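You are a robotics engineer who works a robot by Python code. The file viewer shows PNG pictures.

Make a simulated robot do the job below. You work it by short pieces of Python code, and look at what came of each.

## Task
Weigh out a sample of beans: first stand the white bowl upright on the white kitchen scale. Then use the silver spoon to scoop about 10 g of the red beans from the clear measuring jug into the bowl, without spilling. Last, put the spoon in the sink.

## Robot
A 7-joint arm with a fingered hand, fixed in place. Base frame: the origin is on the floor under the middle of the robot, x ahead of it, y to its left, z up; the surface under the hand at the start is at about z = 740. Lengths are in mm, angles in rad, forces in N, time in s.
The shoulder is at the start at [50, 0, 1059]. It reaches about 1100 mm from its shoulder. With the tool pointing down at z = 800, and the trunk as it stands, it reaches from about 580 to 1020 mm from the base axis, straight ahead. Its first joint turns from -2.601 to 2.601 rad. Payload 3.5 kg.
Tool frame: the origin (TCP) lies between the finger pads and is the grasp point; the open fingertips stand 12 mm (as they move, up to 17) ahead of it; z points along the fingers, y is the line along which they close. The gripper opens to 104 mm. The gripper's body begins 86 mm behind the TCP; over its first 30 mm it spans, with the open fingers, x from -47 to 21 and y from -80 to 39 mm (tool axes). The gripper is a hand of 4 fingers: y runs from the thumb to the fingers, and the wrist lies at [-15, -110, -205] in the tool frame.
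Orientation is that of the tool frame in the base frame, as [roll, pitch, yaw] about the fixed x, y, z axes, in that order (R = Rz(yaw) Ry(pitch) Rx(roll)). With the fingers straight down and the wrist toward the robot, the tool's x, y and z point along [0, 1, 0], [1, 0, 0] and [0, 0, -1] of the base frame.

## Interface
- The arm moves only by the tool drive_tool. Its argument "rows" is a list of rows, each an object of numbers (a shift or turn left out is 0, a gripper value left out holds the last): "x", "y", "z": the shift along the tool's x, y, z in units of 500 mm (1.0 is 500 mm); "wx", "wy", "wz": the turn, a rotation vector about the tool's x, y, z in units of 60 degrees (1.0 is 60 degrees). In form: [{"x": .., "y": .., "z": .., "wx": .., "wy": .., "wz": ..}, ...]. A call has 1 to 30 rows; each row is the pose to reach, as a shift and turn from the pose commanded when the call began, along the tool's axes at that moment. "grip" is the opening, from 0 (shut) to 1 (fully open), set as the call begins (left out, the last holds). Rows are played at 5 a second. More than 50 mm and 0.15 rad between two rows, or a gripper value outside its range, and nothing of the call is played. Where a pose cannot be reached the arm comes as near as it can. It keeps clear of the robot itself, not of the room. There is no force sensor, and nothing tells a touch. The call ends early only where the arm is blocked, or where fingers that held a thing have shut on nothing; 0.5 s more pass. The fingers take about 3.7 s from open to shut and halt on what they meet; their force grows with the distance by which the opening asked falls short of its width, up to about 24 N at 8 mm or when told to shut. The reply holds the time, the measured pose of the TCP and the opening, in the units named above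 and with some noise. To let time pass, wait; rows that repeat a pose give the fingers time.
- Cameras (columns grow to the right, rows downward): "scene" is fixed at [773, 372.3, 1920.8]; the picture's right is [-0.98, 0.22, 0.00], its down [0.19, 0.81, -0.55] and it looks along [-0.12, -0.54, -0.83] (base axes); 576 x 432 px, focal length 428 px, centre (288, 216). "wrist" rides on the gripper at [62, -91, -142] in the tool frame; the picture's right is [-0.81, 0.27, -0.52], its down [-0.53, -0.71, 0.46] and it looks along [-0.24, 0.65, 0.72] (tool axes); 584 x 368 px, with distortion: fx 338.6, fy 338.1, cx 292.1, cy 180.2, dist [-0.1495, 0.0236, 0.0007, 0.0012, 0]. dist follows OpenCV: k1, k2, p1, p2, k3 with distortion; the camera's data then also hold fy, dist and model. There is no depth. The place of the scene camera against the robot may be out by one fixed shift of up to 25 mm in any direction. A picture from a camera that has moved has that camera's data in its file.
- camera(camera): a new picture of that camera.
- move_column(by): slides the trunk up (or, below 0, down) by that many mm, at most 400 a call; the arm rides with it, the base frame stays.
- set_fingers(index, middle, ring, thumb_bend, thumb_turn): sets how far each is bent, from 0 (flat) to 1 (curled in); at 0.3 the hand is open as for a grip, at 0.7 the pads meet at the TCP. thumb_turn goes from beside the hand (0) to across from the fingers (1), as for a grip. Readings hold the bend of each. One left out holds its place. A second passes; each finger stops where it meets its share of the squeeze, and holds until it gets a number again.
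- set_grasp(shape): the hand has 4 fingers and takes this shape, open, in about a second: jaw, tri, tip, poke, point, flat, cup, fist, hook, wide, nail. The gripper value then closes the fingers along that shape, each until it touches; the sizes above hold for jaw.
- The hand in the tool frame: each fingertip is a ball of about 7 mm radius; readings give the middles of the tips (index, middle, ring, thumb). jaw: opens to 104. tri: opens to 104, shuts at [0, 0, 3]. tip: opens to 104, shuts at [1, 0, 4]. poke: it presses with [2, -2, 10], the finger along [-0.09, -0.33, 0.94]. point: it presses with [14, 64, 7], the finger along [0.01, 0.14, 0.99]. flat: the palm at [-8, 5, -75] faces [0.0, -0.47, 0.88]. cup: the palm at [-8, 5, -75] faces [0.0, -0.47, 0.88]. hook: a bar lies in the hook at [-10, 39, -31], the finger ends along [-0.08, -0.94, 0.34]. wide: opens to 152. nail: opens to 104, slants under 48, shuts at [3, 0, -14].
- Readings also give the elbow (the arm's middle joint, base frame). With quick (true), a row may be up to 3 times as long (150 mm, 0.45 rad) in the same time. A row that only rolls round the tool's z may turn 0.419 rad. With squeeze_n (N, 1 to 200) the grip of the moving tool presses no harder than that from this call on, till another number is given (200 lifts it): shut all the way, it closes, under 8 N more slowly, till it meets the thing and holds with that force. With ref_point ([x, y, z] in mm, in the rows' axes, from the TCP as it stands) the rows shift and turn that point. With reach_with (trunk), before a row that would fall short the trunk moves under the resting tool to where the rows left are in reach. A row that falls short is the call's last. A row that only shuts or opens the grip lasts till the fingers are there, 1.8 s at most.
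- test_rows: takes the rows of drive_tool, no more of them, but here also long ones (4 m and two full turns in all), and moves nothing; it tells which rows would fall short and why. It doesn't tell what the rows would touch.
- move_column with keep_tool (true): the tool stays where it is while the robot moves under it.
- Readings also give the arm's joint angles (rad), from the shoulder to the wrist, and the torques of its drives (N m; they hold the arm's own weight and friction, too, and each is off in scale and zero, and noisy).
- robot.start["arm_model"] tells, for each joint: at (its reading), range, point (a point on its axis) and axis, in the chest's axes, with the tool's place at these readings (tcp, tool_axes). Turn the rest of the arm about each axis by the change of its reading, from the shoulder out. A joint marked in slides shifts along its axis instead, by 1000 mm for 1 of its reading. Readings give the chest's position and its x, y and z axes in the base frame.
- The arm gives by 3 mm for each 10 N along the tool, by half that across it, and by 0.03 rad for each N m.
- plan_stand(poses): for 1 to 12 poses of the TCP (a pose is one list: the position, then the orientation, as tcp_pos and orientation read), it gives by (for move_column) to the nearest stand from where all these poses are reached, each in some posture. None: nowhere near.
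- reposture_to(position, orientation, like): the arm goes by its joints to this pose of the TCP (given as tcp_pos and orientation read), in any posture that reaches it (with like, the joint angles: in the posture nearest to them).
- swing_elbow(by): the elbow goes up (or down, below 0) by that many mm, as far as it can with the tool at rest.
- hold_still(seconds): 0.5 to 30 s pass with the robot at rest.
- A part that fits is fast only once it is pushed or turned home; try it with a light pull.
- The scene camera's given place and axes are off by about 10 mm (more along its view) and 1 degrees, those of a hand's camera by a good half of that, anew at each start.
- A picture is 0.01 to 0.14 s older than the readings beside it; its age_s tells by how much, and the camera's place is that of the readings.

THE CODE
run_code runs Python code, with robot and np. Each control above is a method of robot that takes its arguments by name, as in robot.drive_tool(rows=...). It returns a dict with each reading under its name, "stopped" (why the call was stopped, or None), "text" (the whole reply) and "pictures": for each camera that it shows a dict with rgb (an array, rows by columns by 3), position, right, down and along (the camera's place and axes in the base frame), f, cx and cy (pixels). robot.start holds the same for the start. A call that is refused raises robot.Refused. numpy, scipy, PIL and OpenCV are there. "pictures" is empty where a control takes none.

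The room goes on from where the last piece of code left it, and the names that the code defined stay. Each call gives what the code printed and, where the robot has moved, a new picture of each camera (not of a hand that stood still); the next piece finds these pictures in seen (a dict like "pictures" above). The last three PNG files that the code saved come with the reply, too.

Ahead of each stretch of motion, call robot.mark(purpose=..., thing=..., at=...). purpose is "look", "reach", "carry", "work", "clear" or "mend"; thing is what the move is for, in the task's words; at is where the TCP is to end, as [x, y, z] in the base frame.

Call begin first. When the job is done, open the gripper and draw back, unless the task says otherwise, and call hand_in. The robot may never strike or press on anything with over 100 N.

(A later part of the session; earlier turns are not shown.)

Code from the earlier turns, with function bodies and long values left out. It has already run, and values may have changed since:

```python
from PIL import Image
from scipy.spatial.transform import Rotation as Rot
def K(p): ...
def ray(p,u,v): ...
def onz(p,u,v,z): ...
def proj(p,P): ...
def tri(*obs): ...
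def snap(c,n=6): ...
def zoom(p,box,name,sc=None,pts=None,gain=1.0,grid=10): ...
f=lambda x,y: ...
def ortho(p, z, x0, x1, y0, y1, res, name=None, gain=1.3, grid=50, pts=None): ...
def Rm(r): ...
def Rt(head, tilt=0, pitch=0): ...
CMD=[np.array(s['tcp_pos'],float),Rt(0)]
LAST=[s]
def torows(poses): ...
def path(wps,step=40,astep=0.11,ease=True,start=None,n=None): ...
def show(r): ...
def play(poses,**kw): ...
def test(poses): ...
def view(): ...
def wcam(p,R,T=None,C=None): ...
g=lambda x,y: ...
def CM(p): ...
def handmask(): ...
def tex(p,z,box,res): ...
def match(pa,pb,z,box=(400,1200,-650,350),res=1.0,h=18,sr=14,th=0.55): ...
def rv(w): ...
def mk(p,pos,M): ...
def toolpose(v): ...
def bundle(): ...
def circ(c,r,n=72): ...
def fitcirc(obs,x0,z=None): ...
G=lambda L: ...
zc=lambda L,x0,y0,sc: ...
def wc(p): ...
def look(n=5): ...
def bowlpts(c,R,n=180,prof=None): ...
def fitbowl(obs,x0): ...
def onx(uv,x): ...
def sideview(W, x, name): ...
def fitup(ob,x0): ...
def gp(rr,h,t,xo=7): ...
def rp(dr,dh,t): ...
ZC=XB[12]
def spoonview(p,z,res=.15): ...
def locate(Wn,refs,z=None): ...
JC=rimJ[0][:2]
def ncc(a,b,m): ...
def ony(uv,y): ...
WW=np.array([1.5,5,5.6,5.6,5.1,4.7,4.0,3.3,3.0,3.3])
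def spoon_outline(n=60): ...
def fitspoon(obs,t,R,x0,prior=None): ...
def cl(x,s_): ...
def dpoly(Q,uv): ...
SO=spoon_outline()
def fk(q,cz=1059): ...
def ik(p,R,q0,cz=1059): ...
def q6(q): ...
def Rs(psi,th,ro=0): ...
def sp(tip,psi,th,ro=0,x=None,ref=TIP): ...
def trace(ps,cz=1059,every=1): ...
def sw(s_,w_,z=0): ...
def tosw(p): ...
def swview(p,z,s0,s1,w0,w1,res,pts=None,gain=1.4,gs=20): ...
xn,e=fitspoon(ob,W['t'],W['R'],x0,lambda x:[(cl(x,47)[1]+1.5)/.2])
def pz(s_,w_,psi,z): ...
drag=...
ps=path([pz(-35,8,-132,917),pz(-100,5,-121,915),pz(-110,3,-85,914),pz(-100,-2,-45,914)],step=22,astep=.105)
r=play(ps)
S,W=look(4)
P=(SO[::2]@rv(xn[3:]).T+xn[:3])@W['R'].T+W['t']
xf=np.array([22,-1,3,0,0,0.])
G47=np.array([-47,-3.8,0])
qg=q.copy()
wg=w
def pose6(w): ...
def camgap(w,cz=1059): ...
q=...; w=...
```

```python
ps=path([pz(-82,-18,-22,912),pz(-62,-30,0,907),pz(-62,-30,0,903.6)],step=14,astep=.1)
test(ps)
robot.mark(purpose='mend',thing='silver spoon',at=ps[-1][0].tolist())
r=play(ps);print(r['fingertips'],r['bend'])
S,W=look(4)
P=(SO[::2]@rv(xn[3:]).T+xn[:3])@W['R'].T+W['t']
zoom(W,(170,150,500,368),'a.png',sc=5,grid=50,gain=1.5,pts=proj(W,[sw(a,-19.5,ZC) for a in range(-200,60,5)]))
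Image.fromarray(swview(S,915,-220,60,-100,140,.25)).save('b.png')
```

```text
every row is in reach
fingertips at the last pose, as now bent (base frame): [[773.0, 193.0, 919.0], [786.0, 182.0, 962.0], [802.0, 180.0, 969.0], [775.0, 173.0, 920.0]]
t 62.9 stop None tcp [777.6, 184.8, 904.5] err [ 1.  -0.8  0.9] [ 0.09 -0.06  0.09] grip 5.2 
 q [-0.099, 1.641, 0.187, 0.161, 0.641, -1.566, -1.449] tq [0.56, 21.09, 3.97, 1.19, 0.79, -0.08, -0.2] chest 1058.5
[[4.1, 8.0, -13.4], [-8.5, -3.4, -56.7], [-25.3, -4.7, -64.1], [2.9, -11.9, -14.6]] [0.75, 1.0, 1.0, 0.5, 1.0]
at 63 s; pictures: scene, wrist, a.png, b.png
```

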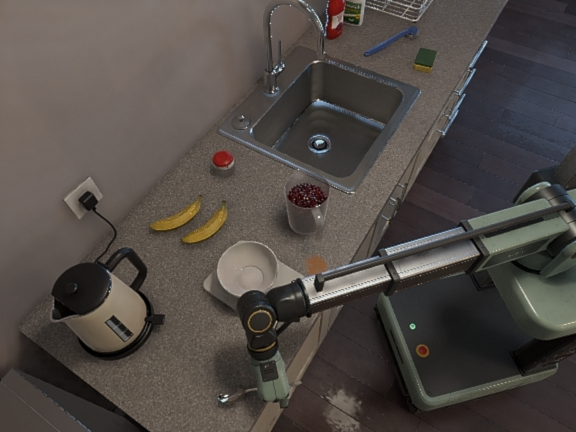

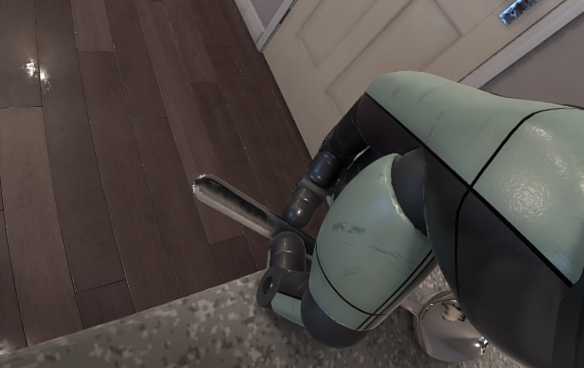

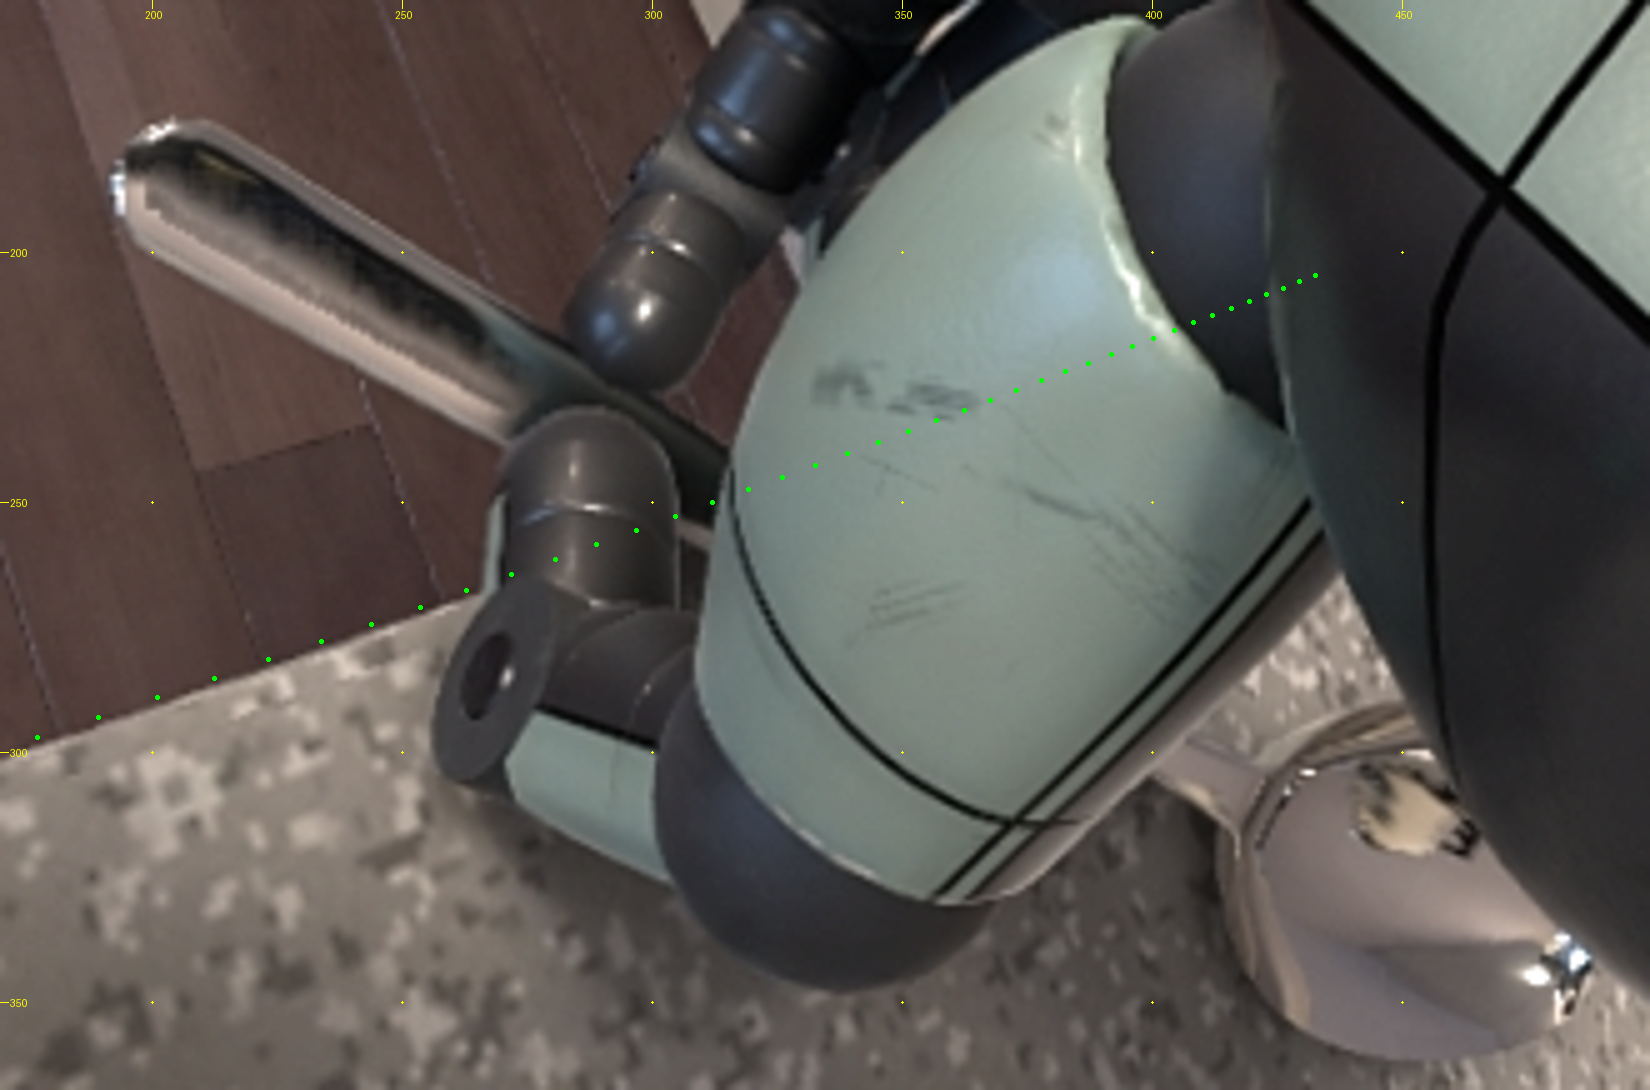

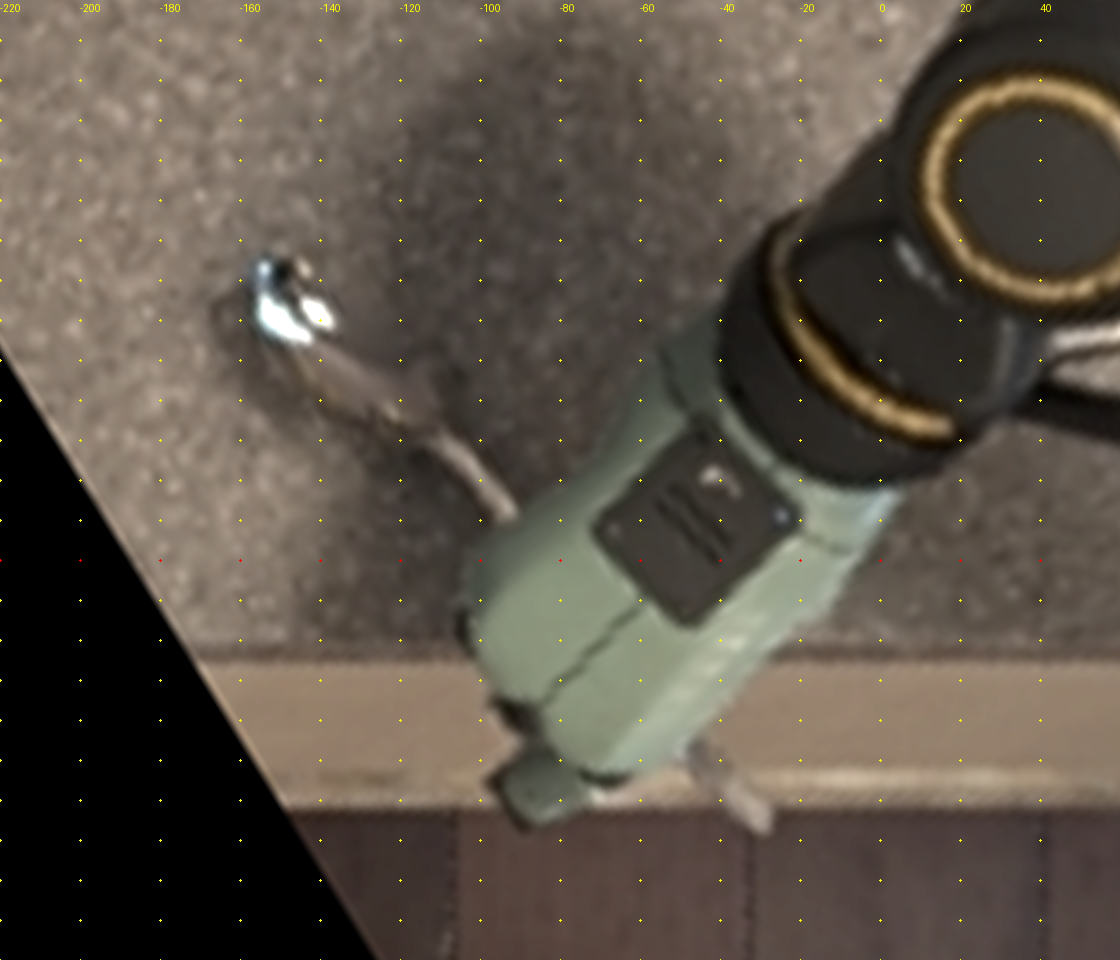

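```python
robot.mark(purpose='mend',thing='silver spoon',at=(CMD[0]+[0,0,48]).tolist())
r=play([tuple(CMD)],grip=0.27);print(r['fingertips'],r['bend'])
S,W=look(4);We=W;Se=S
zoom(W,(170,150,500,368),'a.png',sc=5,grid=50,gain=1.5)
if r['grip_width']>20:
    r=play(path([(CMD[0]+[0,0,48],Rt(86,0))],step=18))
    r=robot.set_grasp(shape='jaw');LAST[0]=r
    r=robot.move_column(by=155,keep_tool=True);LAST[0]=r;show(r);print(r['text'])
    S,W=look(6);Wf=W;Sf=S
    zoom(W,(120,150,450,368),'b.png',sc=5,grid=50,gain=1.5)
    zoom(S,(205,370,305,425),'c.png',sc=14,gain=1.6)
```

```text
t 64.4 stop None tcp [777.5, 184.7, 904.4] err [ 0.9 -0.9  0.8] [ 0.09 -0.06  0.09] grip 28.9 
 q [-0.099, 1.641, 0.187, 0.161, 0.641, -1.566, -1.447] tq [0.45, 21.53, 3.44, 0.77, 0.75, 0.03, -0.2] chest 1058.5
[[2.3, 20.3, -15.0], [-8.4, -4.2, -47.4], [-24.9, -6.8, -56.6], [2.5, -22.5, -14.6]] [0.71, 0.93, 0.95, 0.5, 1.0]
t 66.0 stop None tcp [776.9, 184.0, 954.1] err [ 0.3 -1.6  2.5] [ 0.44 -0.   -0.13] grip 28.9 
 q [-0.099, 1.705, 0.185, 0.161, 0.63, -1.58, -1.358] tq [0.58, 21.67, 6.31, 3.04, 0.78, -0.02, -0.19] chest 1058.5
t 69.9 stop None tcp [776.9, 183.9, 953.7] err [ 0.3 -1.7  2.1] [ 0.44 -0.   -0.13] grip 96.9 
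 q [-0.099, 1.494, 0.183, 0.157, 0.641, -1.41, -1.484] tq [0.58, 21.07, -1.98, -2.6, 0.81, 0.06, -0.26] chest 1215.0
time_s: 69.9
tcp_pos: [776.9, 183.9, 953.7]
orientation: [-3.134, 0.0, 3.074]
grip_width: 96.9
shape: jaw
bend: [0.3, 0.3, 0.31, 0.34, 0.97]
fingertips: [[6.1, 59.5, 3.0], [-11.5, 58.8, 4.5], [-28.2, 58.8, 0.4], [-0.4, -59.7, 1.7]]
joint angles: [-0.099, 1.494, 0.183, 0.157, 0.641, -1.41, -1.484]
joint torques: [0.58, 21.07, -1.98, -2.6, 0.81, 0.06, -0.26]
elbow: [685.4, 62.4, 1168.1]
trunk travel left (down, up): [-699.0, 11.0]
chest position: [0.3, -0.7, 1215.0]
chest axes: [[1.0, 0.0, 0.0001], [0.0, 1.0, -0.0005], [-0.0001, 0.0005, 1.0]]
at 76 s; pictures: scene, wrist, a.png, b.png, c.png
```

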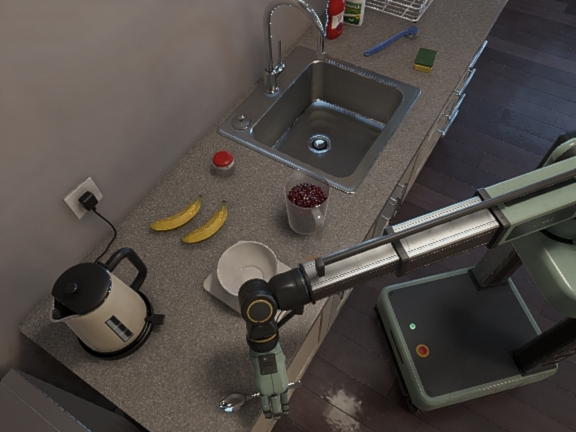

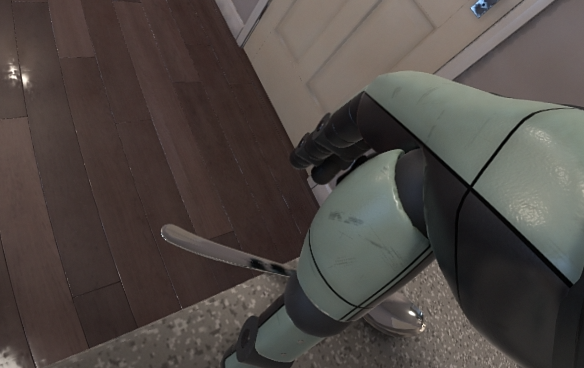

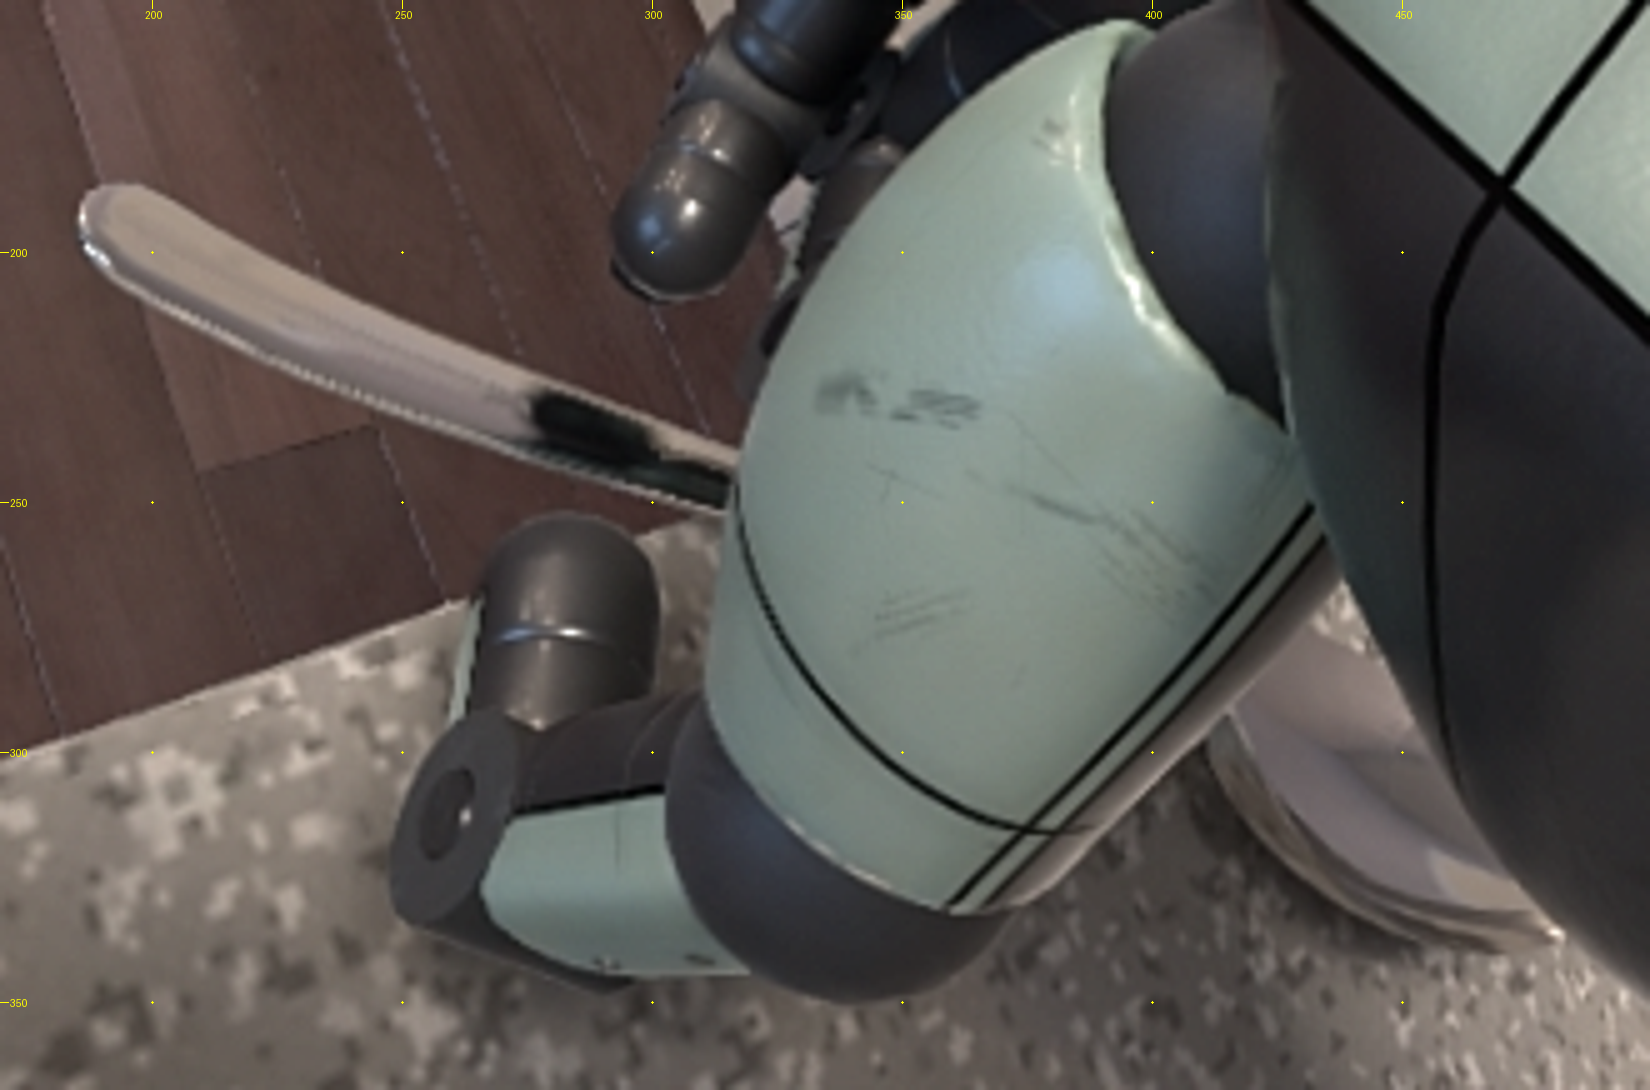

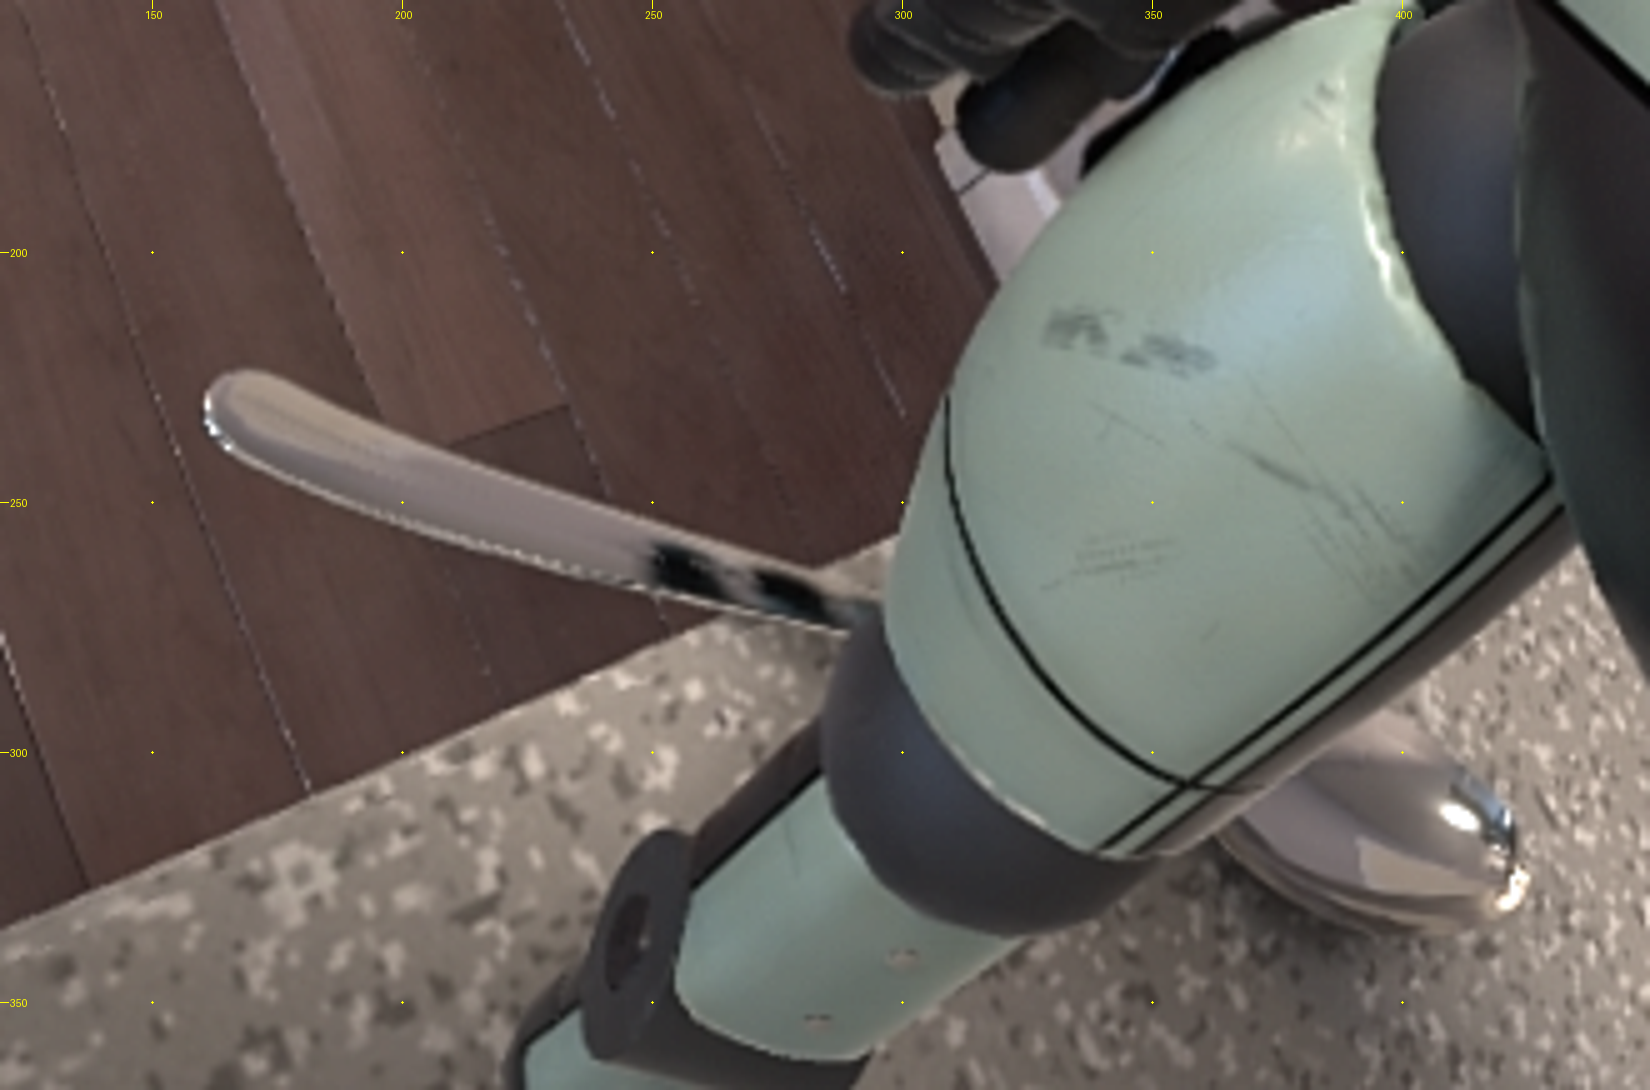

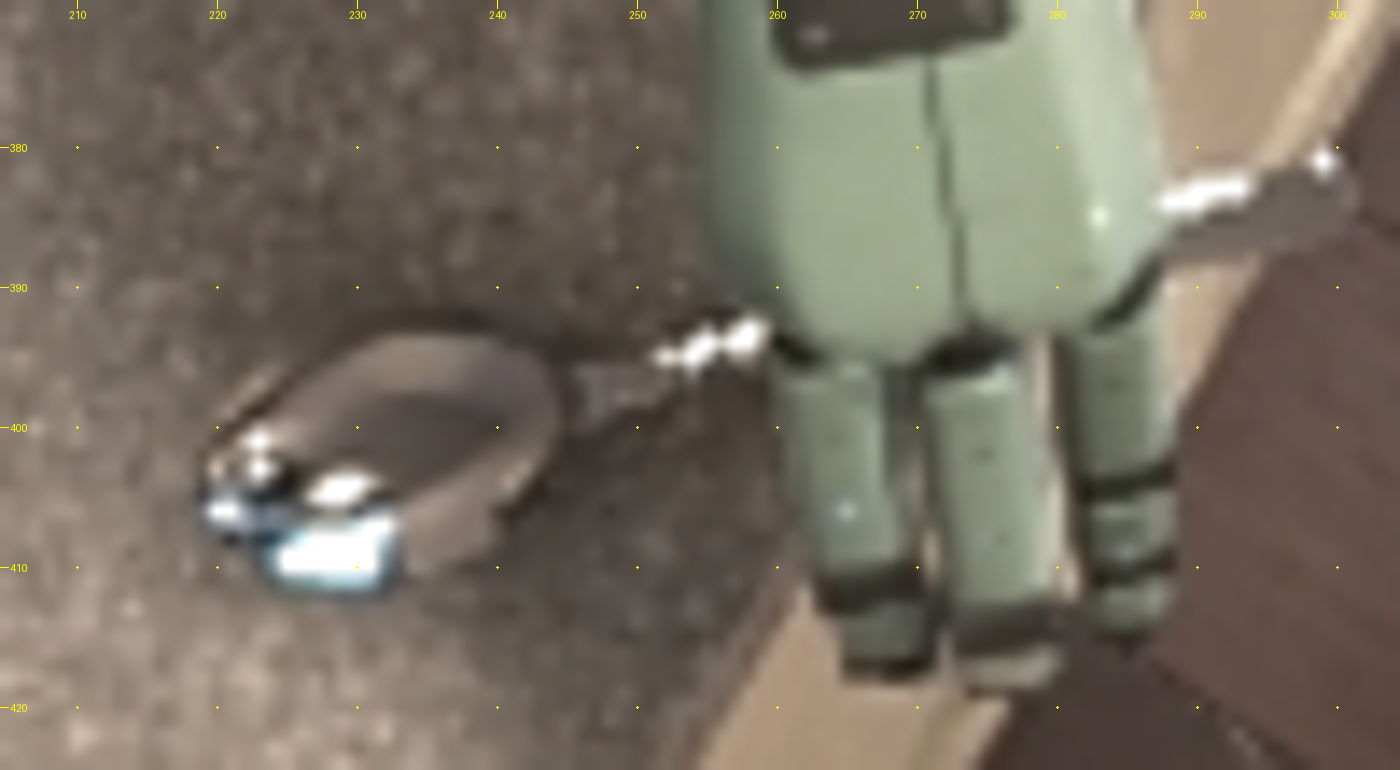

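```python
obo=[(We,zc([(80,225),(125,183),(250,243),(400,328),(550,385),(700,435),(130,295),(280,368),(430,425),(580,473),(700,507),(1215,775),(1290,875),(1400,935),(1500,953)],170,150,5)),
 (Wf,zc([(204,410),(250,368),(400,433),(550,487),(700,533),(800,568),(260,468),(400,525),(550,572),(700,605),(820,628),(1230,845),(1330,922),(1430,937),(1528,885),(1500,805),(1420,722)],120,150,5)),
 (Sf,zc([(1356,190),(1280,243),(1180,265),(195,505),(250,380),(400,315),(520,330),(500,540),(380,592),(270,575)],205,370,14))]
Ro=Rs(0,0);Po=np.array([730,183,ZC])
WW=WW+np.r_[0,.3,.3,.3,.3,.3,.3,.3,.3,0];SO=spoon_outline()
xo,e=fitspoon(obo,Po,Ro,[0,6,0,5,0,3]);print(xo,e)
for s_ in(0,14,20,31,47,63,80,125,154,188):
    p=Ro@cl(xo,s_)+Po;print(s_,p,tosw(p).round(1),round(p[2]-ZC,1))
print('normal',-(Ro@rv(xo[3:]))[:,1])
P=(SO[::2]@rv(xo[3:]).T+xo[:3])@Ro.T+Po
zoom(Wf,(120,150,450,368),'b.png',sc=5,grid=50,gain=1.5,pts=proj(Wf,P))
zoom(Sf,(205,370,305,425),'c.png',sc=14,gain=1.6,pts=proj(Sf,P))
a,b=[Ro@cl(xo,s_)+Po for s_ in(14,47)];d=b-a;psi=np.degrees(np.arctan2(d[1],d[0]));th=-np.degrees(np.arcsin(d[2]/np.linalg.norm(d)));print(psi,th)
for ro in(-10,-15,-20,-25,-30):
    R=Rs(psi,th,ro);w=(Ro@cl(xo,20)+Po-R@[0,-1,2.5],R)
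    print(ro,camgap(w,1215),robot.test_rows(rows=torows([(w[0]+[-10,40,30],Rs(psi,th,-60)),w]))['text'].split('\n')[0][:120])
```

```text
[ 6.646 13.364 -1.709  6.293 -1.773  5.064] 1.7808973309326397
0 [723.156 184.947 899.845] [-26.9 -66.3] -11.2
14 [737.162 185.365 900.312] [-37.1 -56.7] -10.7
20 [743.123 185.595 900.979] [-41.5 -52.7] -10.1
31 [754.029 186.042 902.424] [-49.5 -45.3] -8.6
47 [769.809 186.795 905.47 ] [-61.2 -34.6] -5.6
63 [785.533 187.612 909.114] [-72.9 -24.1] -1.9
80 [802.222 188.504 913.192] [-85.4 -12.9] 2.2
125 [846.568 190.661 922.129] [-118.2   16.9] 11.1
154 [875.449 191.686 924.543] [-139.4   36.6] 13.5
188 [909.31  192.887 927.373] [-164.2   59.7] 16.3
normal [-0.09   0.108  0.99 ]
2.5070334868931354 -8.969139803143468
-10 63 every row is in reach
-15 66 every row is in reach
-20 68 every row is in reach
-25 71 every row is in reach
-30 73 every row is in reach
at 79 s; pictures: scene, wrist, b.png, c.png
```

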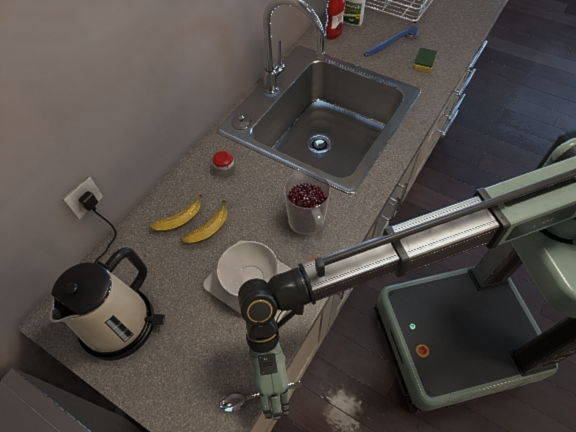

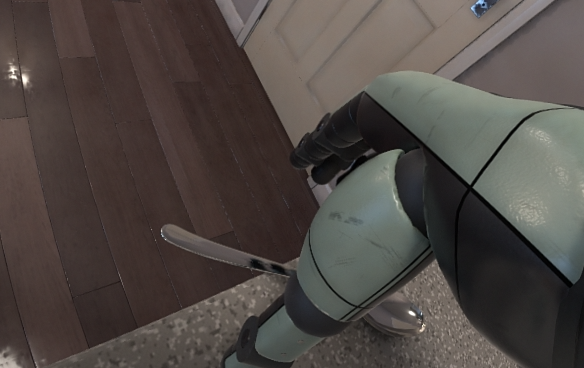

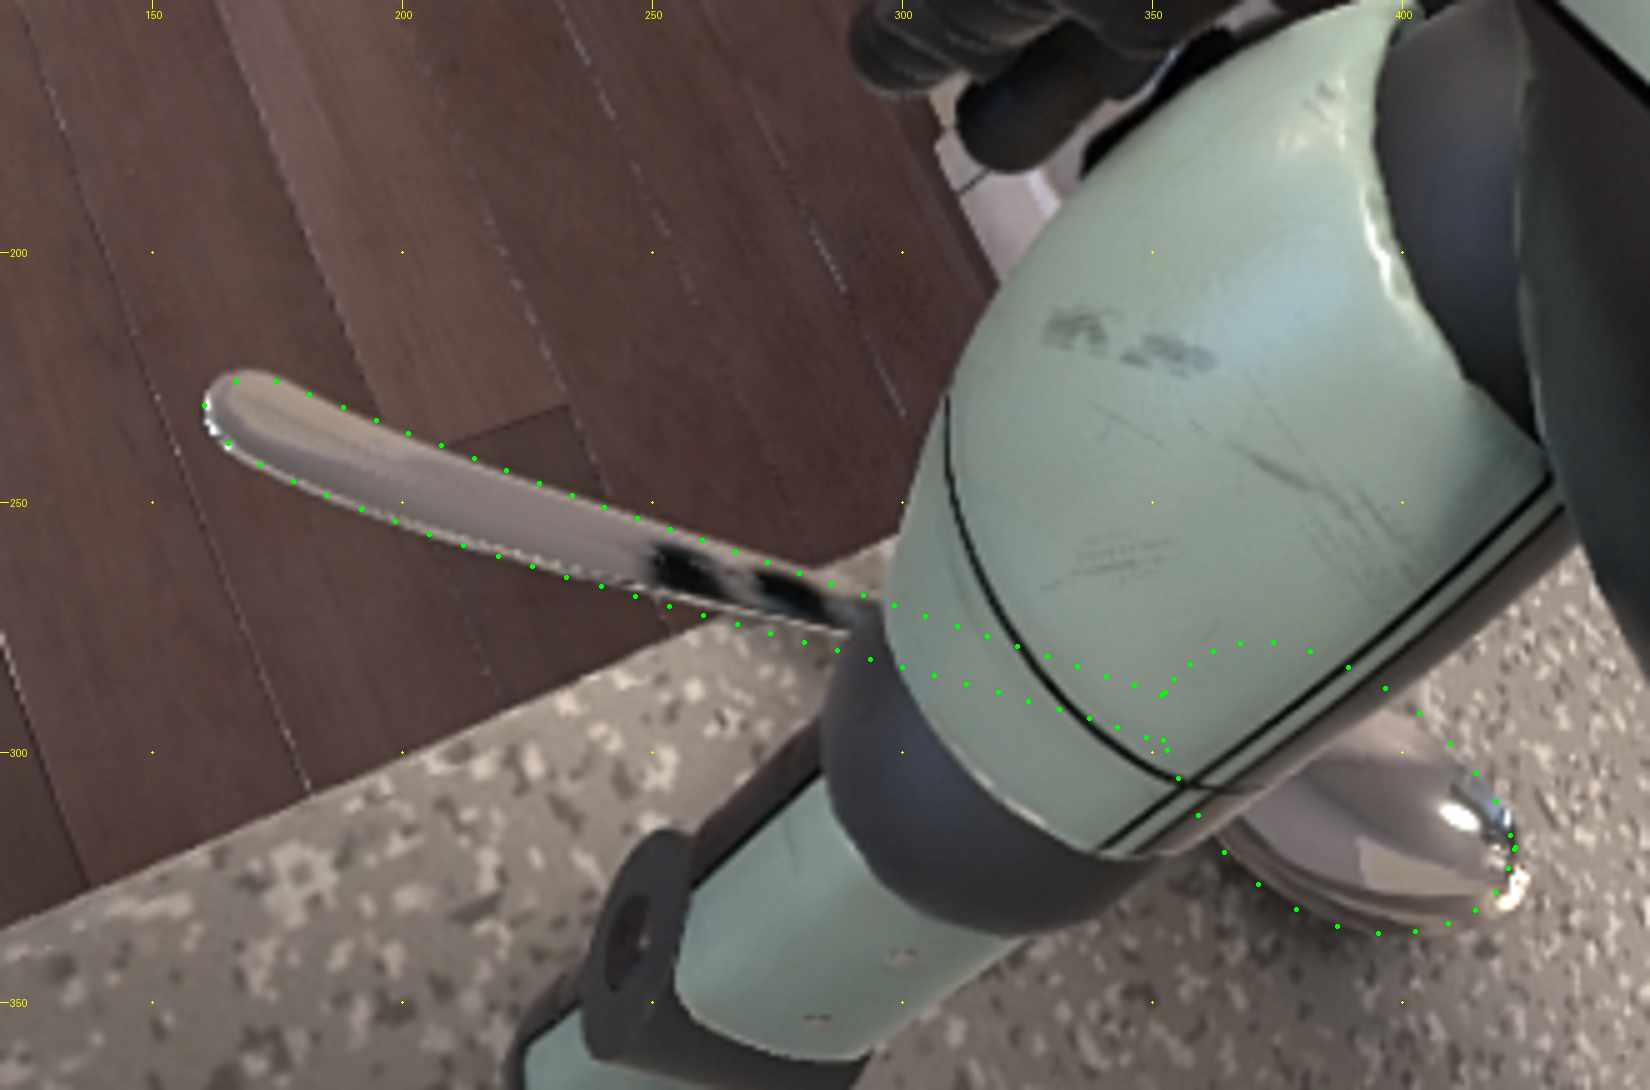

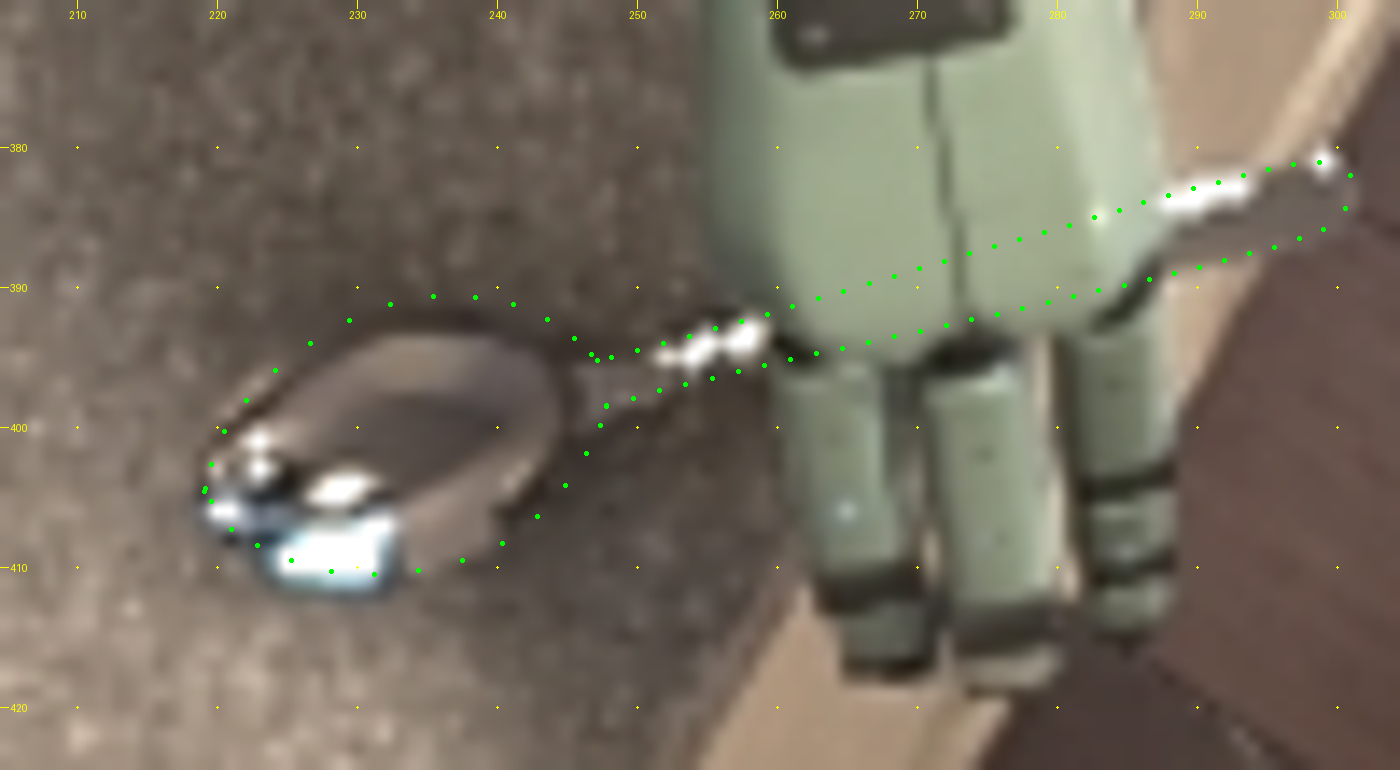

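```python
a,b=[Ro@cl(xo,s_)+Po for s_ in(18,51)];d=b-a;psi=np.degrees(np.arctan2(d[1],d[0]));th=-np.degrees(np.arcsin(d[2]/np.linalg.norm(d)))
Rf=Rs(psi,th,-12)@rv([0,3,0]);Pf=Ro@cl(xo,24)+Po-Rf@[0,-1,3.0]
print([Rf.T@(Ro@cl(xo,s_)+Po-Pf) for s_ in(18,24,35,51)])
ps=path([(np.array([760,212,945.]),Rs(psi,th/2,-62)),(Pf-38*Rf[:,2]+[0,0,6],Rs(psi,th,-22)@rv([0,3,0])),(Pf-26*Rf[:,2],Rf),(Pf-12*Rf[:,2],Rf)],step=14,astep=.11)
def handpts(op):
    o=op/2;L=[]
    for x0,x1,dz in((6,10,0),(-11,-13,0),(-27,-35,-4)):
        C=np.array([[x0,7+o,3.5+dz,7],[x0,13+o*.85,-12+dz,8],[(x0+x1)/2,22+o*.5,-36+dz,9],[x1,20,-76,12]]);L.append(C)
    L.append(np.array([[0,-8-o,2.5,8],[0,-20-o*.75,-19,10],[0,-36-o*.3,-58,18],[-5,-30,-95,22]]))
    L+=[np.array([[x,22,-80,17],[x,-35,-130,22],[-15,-70,-153,38],[-15,-110,-205,48]]) for x in(5,-30)]
    L.append(np.array([[10,-75,-155,10],[62,-91,-142,22]]))
    return np.vstack([np.linspace(C[i],C[i+1],7) for C in L for i in range(len(C)-1)])
SP=(SO@rv(xo[3:]).T+xo[:3])@Ro.T+Po
for op in(104,26):
    H=handpts(op);o=[]
    for p,R in ps+[(Pf,Rf)]:
        Q=H[:,:3]@R.T+p;ds=(np.linalg.norm(Q[:,None]-SP,axis=2).min(1)-H[:,3]).min()
        dc=(np.hypot(np.maximum(-19.5-tosw(Q)[:,1],0),np.maximum(Q[:,2]-ZC,0))-H[:,3]).min();o.append((round(ds),round(dc)))
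    print(op,o)
test(ps+[(Pf,Rf)])
```

```text
[array([ 5.995, -1.258,  3.228]), array([-0., -1.,  3.]), array([-11.011,  -0.811,   2.486]), array([-27.08 ,  -1.258,   1.495])]
104 [(56, 32), (59, 36), (60, 41), (60, 45), (61, 49), (62, 53), (63, 53), (62, 53), (62, 53), (61, 52), (61, 49), (61, 46), (59, 39), (54, 28), (52, 22), (51, 18), (47, 9)]
26 [(33, 31), (34, 32), (36, 34), (37, 35), (38, 36), (38, 37), (38, 37), (37, 37), (36, 37), (35, 38), (33, 38), (32, 38), (29, 35), (20, 27), (15, 20), (13, 16), (11, 8)]
every row is in reach
fingertips at the last pose, as now bent (base frame): [[751.0, 197.0, 844.0], [768.0, 196.0, 846.0], [784.0, 200.0, 850.0], [738.0, 173.0, 959.0]]
at 82 s; pictures: scene, wrist
```

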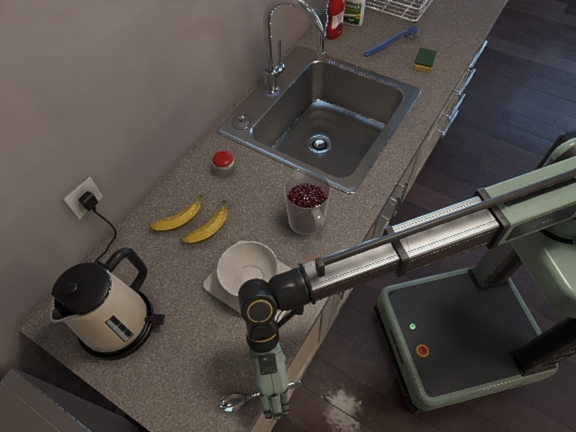

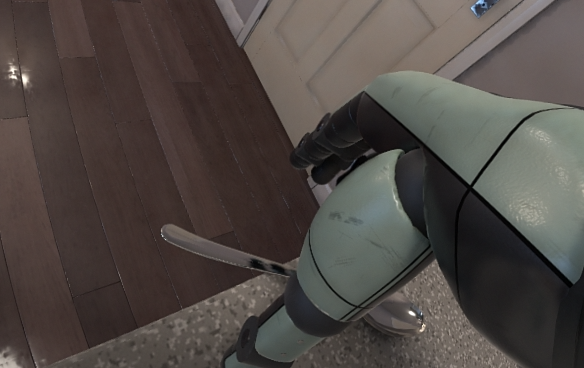

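```python
robot.mark(purpose='reach',thing='silver spoon',at=Pf.tolist())
r=play(ps,grip=0.23);print(r['fingertips'],r['bend'])
S,W=look(6);Wh=W;Sh=S
zoom(W,(170,150,500,368),'b.png',sc=5,grid=50,gain=1.5,pts=proj(W,SP[::2]))
zoom(S,(205,370,305,425),'c.png',sc=14,gain=1.6,pts=proj(S,SP[::2]))
```

```text
t 86.1 stop None tcp [749.1, 199.6, 904.8] err [ 2.3 -1.   1.1] [-0.09 -0.09 -0.08] grip 24.9 
 q [-0.499, 1.374, 0.211, 0.188, -0.677, -1.627, -0.958] tq [0.79, 22.05, -6.32, -6.41, -0.45, -0.28, -0.28] chest 1215.3
[[6.3, 18.8, 3.4], [-11.1, 18.5, 3.9], [-26.7, 20.4, -0.8], [-0.6, -20.3, 3.6]] [0.61, 0.61, 0.61, 0.6, 1.0]
at 86 s; pictures: scene, wrist, b.png, c.png
```

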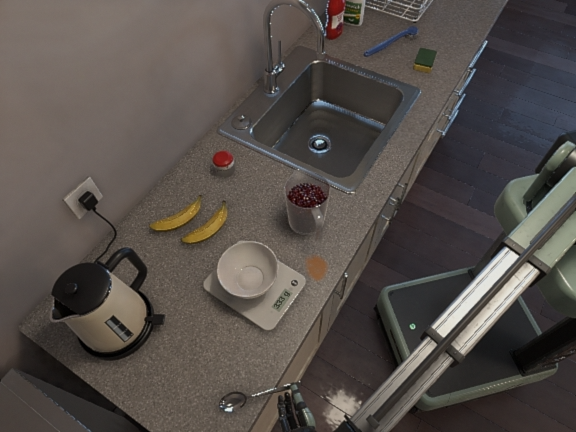

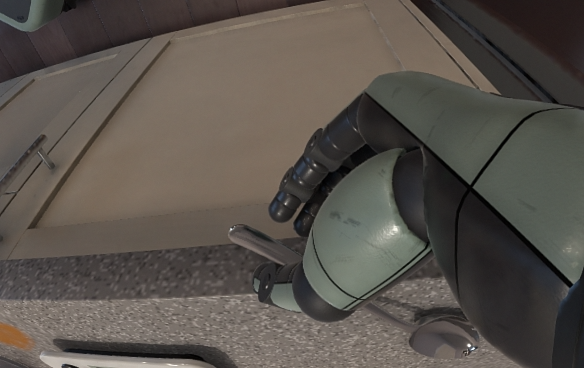

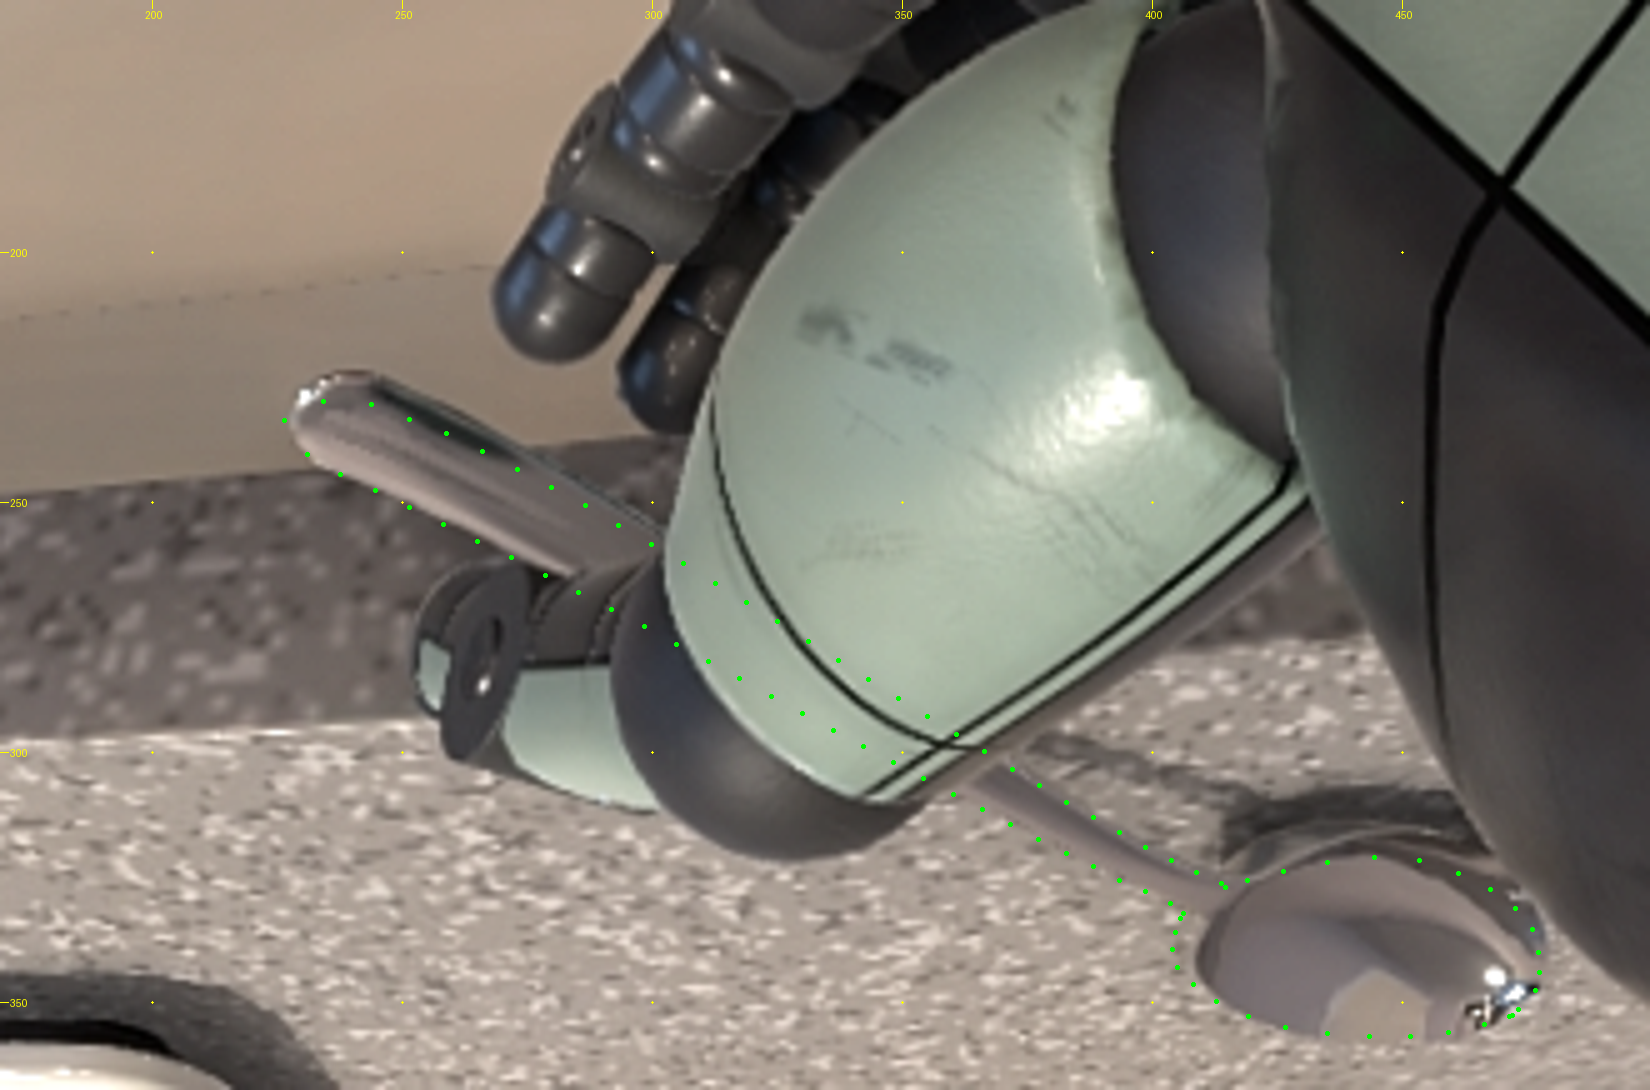

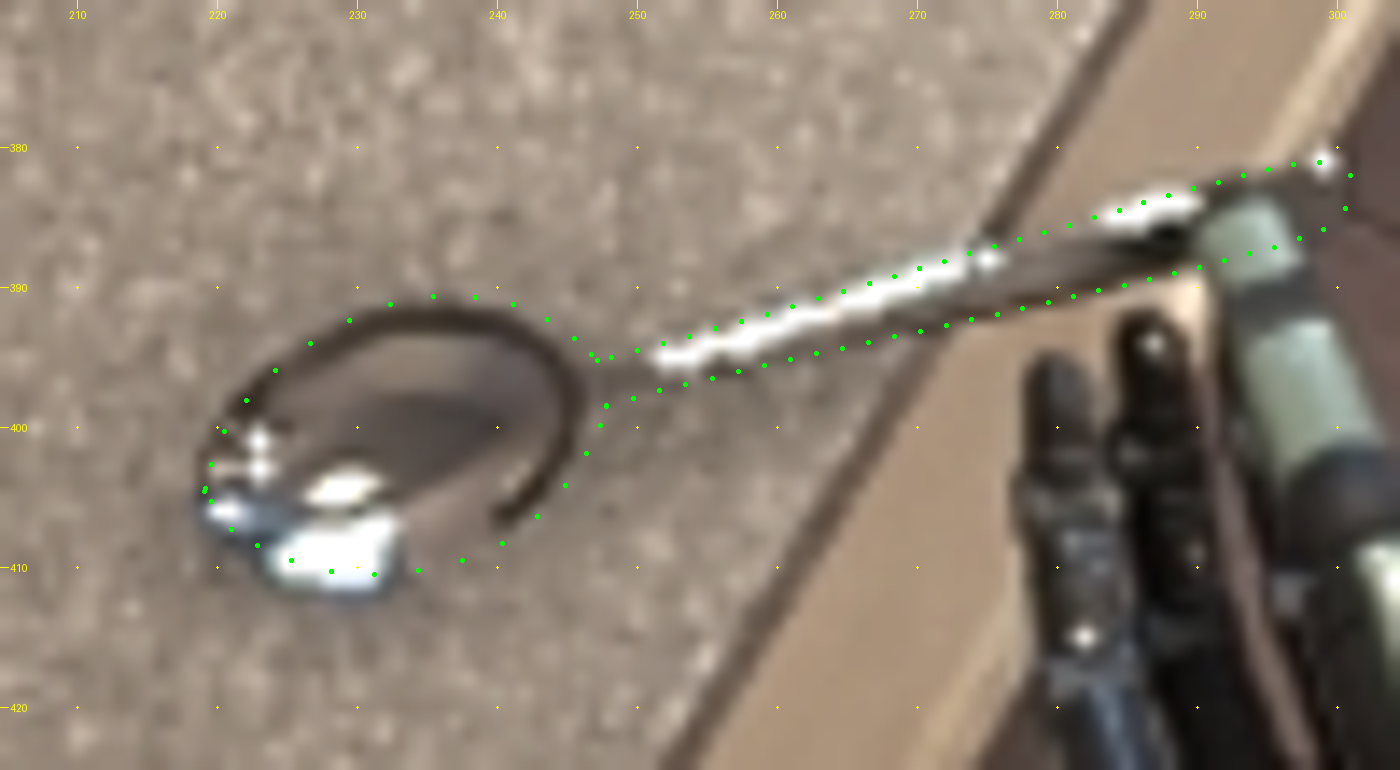

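```python
obh=obo+[(Wh,zc([(290,420),(350,370),(450,412),(550,470),(650,527),(340,475),(450,522),(550,565),(1190,960),(1280,1028),(1400,1040),(1545,940),(1400,845)],170,150,5))]
xo,e=fitspoon(obh,Po,Ro,xo);print(xo,e)
print([W['R'].T@(Ro@cl(xo,s_)+Po-W['t']) for s_ in(18,24,35,51)])
dl=W['R'].T@(Ro@cl(xo,24)+Po-W['t'])-[0,-1.5,3.3]
print(dl)
r=play(path([(CMD[0]+CMD[1]@dl,CMD[1])],n=3));print(r['fingertips'],r['bend'])
S,W=look(6)
SP=(SO@rv(xo[3:]).T+xo[:3])@Ro.T+Po
tp=W['t']+np.array(r['fingertips'])@W['R'].T
print([W['R'].T@(Ro@cl(xo,s_)+Po-W['t']) for s_ in(18,24,35,51)])
zoom(W,(170,150,500,368),'b.png',sc=5,grid=50,gain=1.5,pts=proj(W,SP[::2]))
zoom(S,(265,370,315,410),'c.png',sc=24,gain=1.8,pts=proj(S,np.vstack([SP[::2],tp])))
```

```text
[ 6.568 14.654 -2.268  8.768 -1.378  5.393] 1.7624873097055025
[array([ 6.499,  1.043, 13.795]), array([ 0.501,  1.263, 13.593]), array([-10.513,   1.388,  13.116]), array([-26.58 ,   0.86 ,  12.146])]
[ 0.501  2.763 10.293]
t 87.0 stop None tcp [746.8, 190.8, 899.6] err [-0.3 -0.4  0.8] [-0.04 -0.13 -0.15] grip 24.9 
 q [-0.489, 1.368, 0.209, 0.187, -0.679, -1.614, -0.962] tq [0.9, 22.08, -6.61, -6.52, -0.48, -0.27, -0.31] chest 1215.3
[[6.3, 18.8, 3.4], [-11.1, 18.5, 3.9], [-26.7, 20.4, -0.8], [-0.6, -20.3, 3.6]] [0.61, 0.61, 0.61, 0.6, 1.0]
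[array([ 5.062, -1.641,  4.073]), array([-0.935, -1.424,  3.869]), array([-11.949,  -1.304,   3.388]), array([-28.016,  -1.841,   2.414])]
at 87 s; pictures: scene, wrist, b.png, c.png
```

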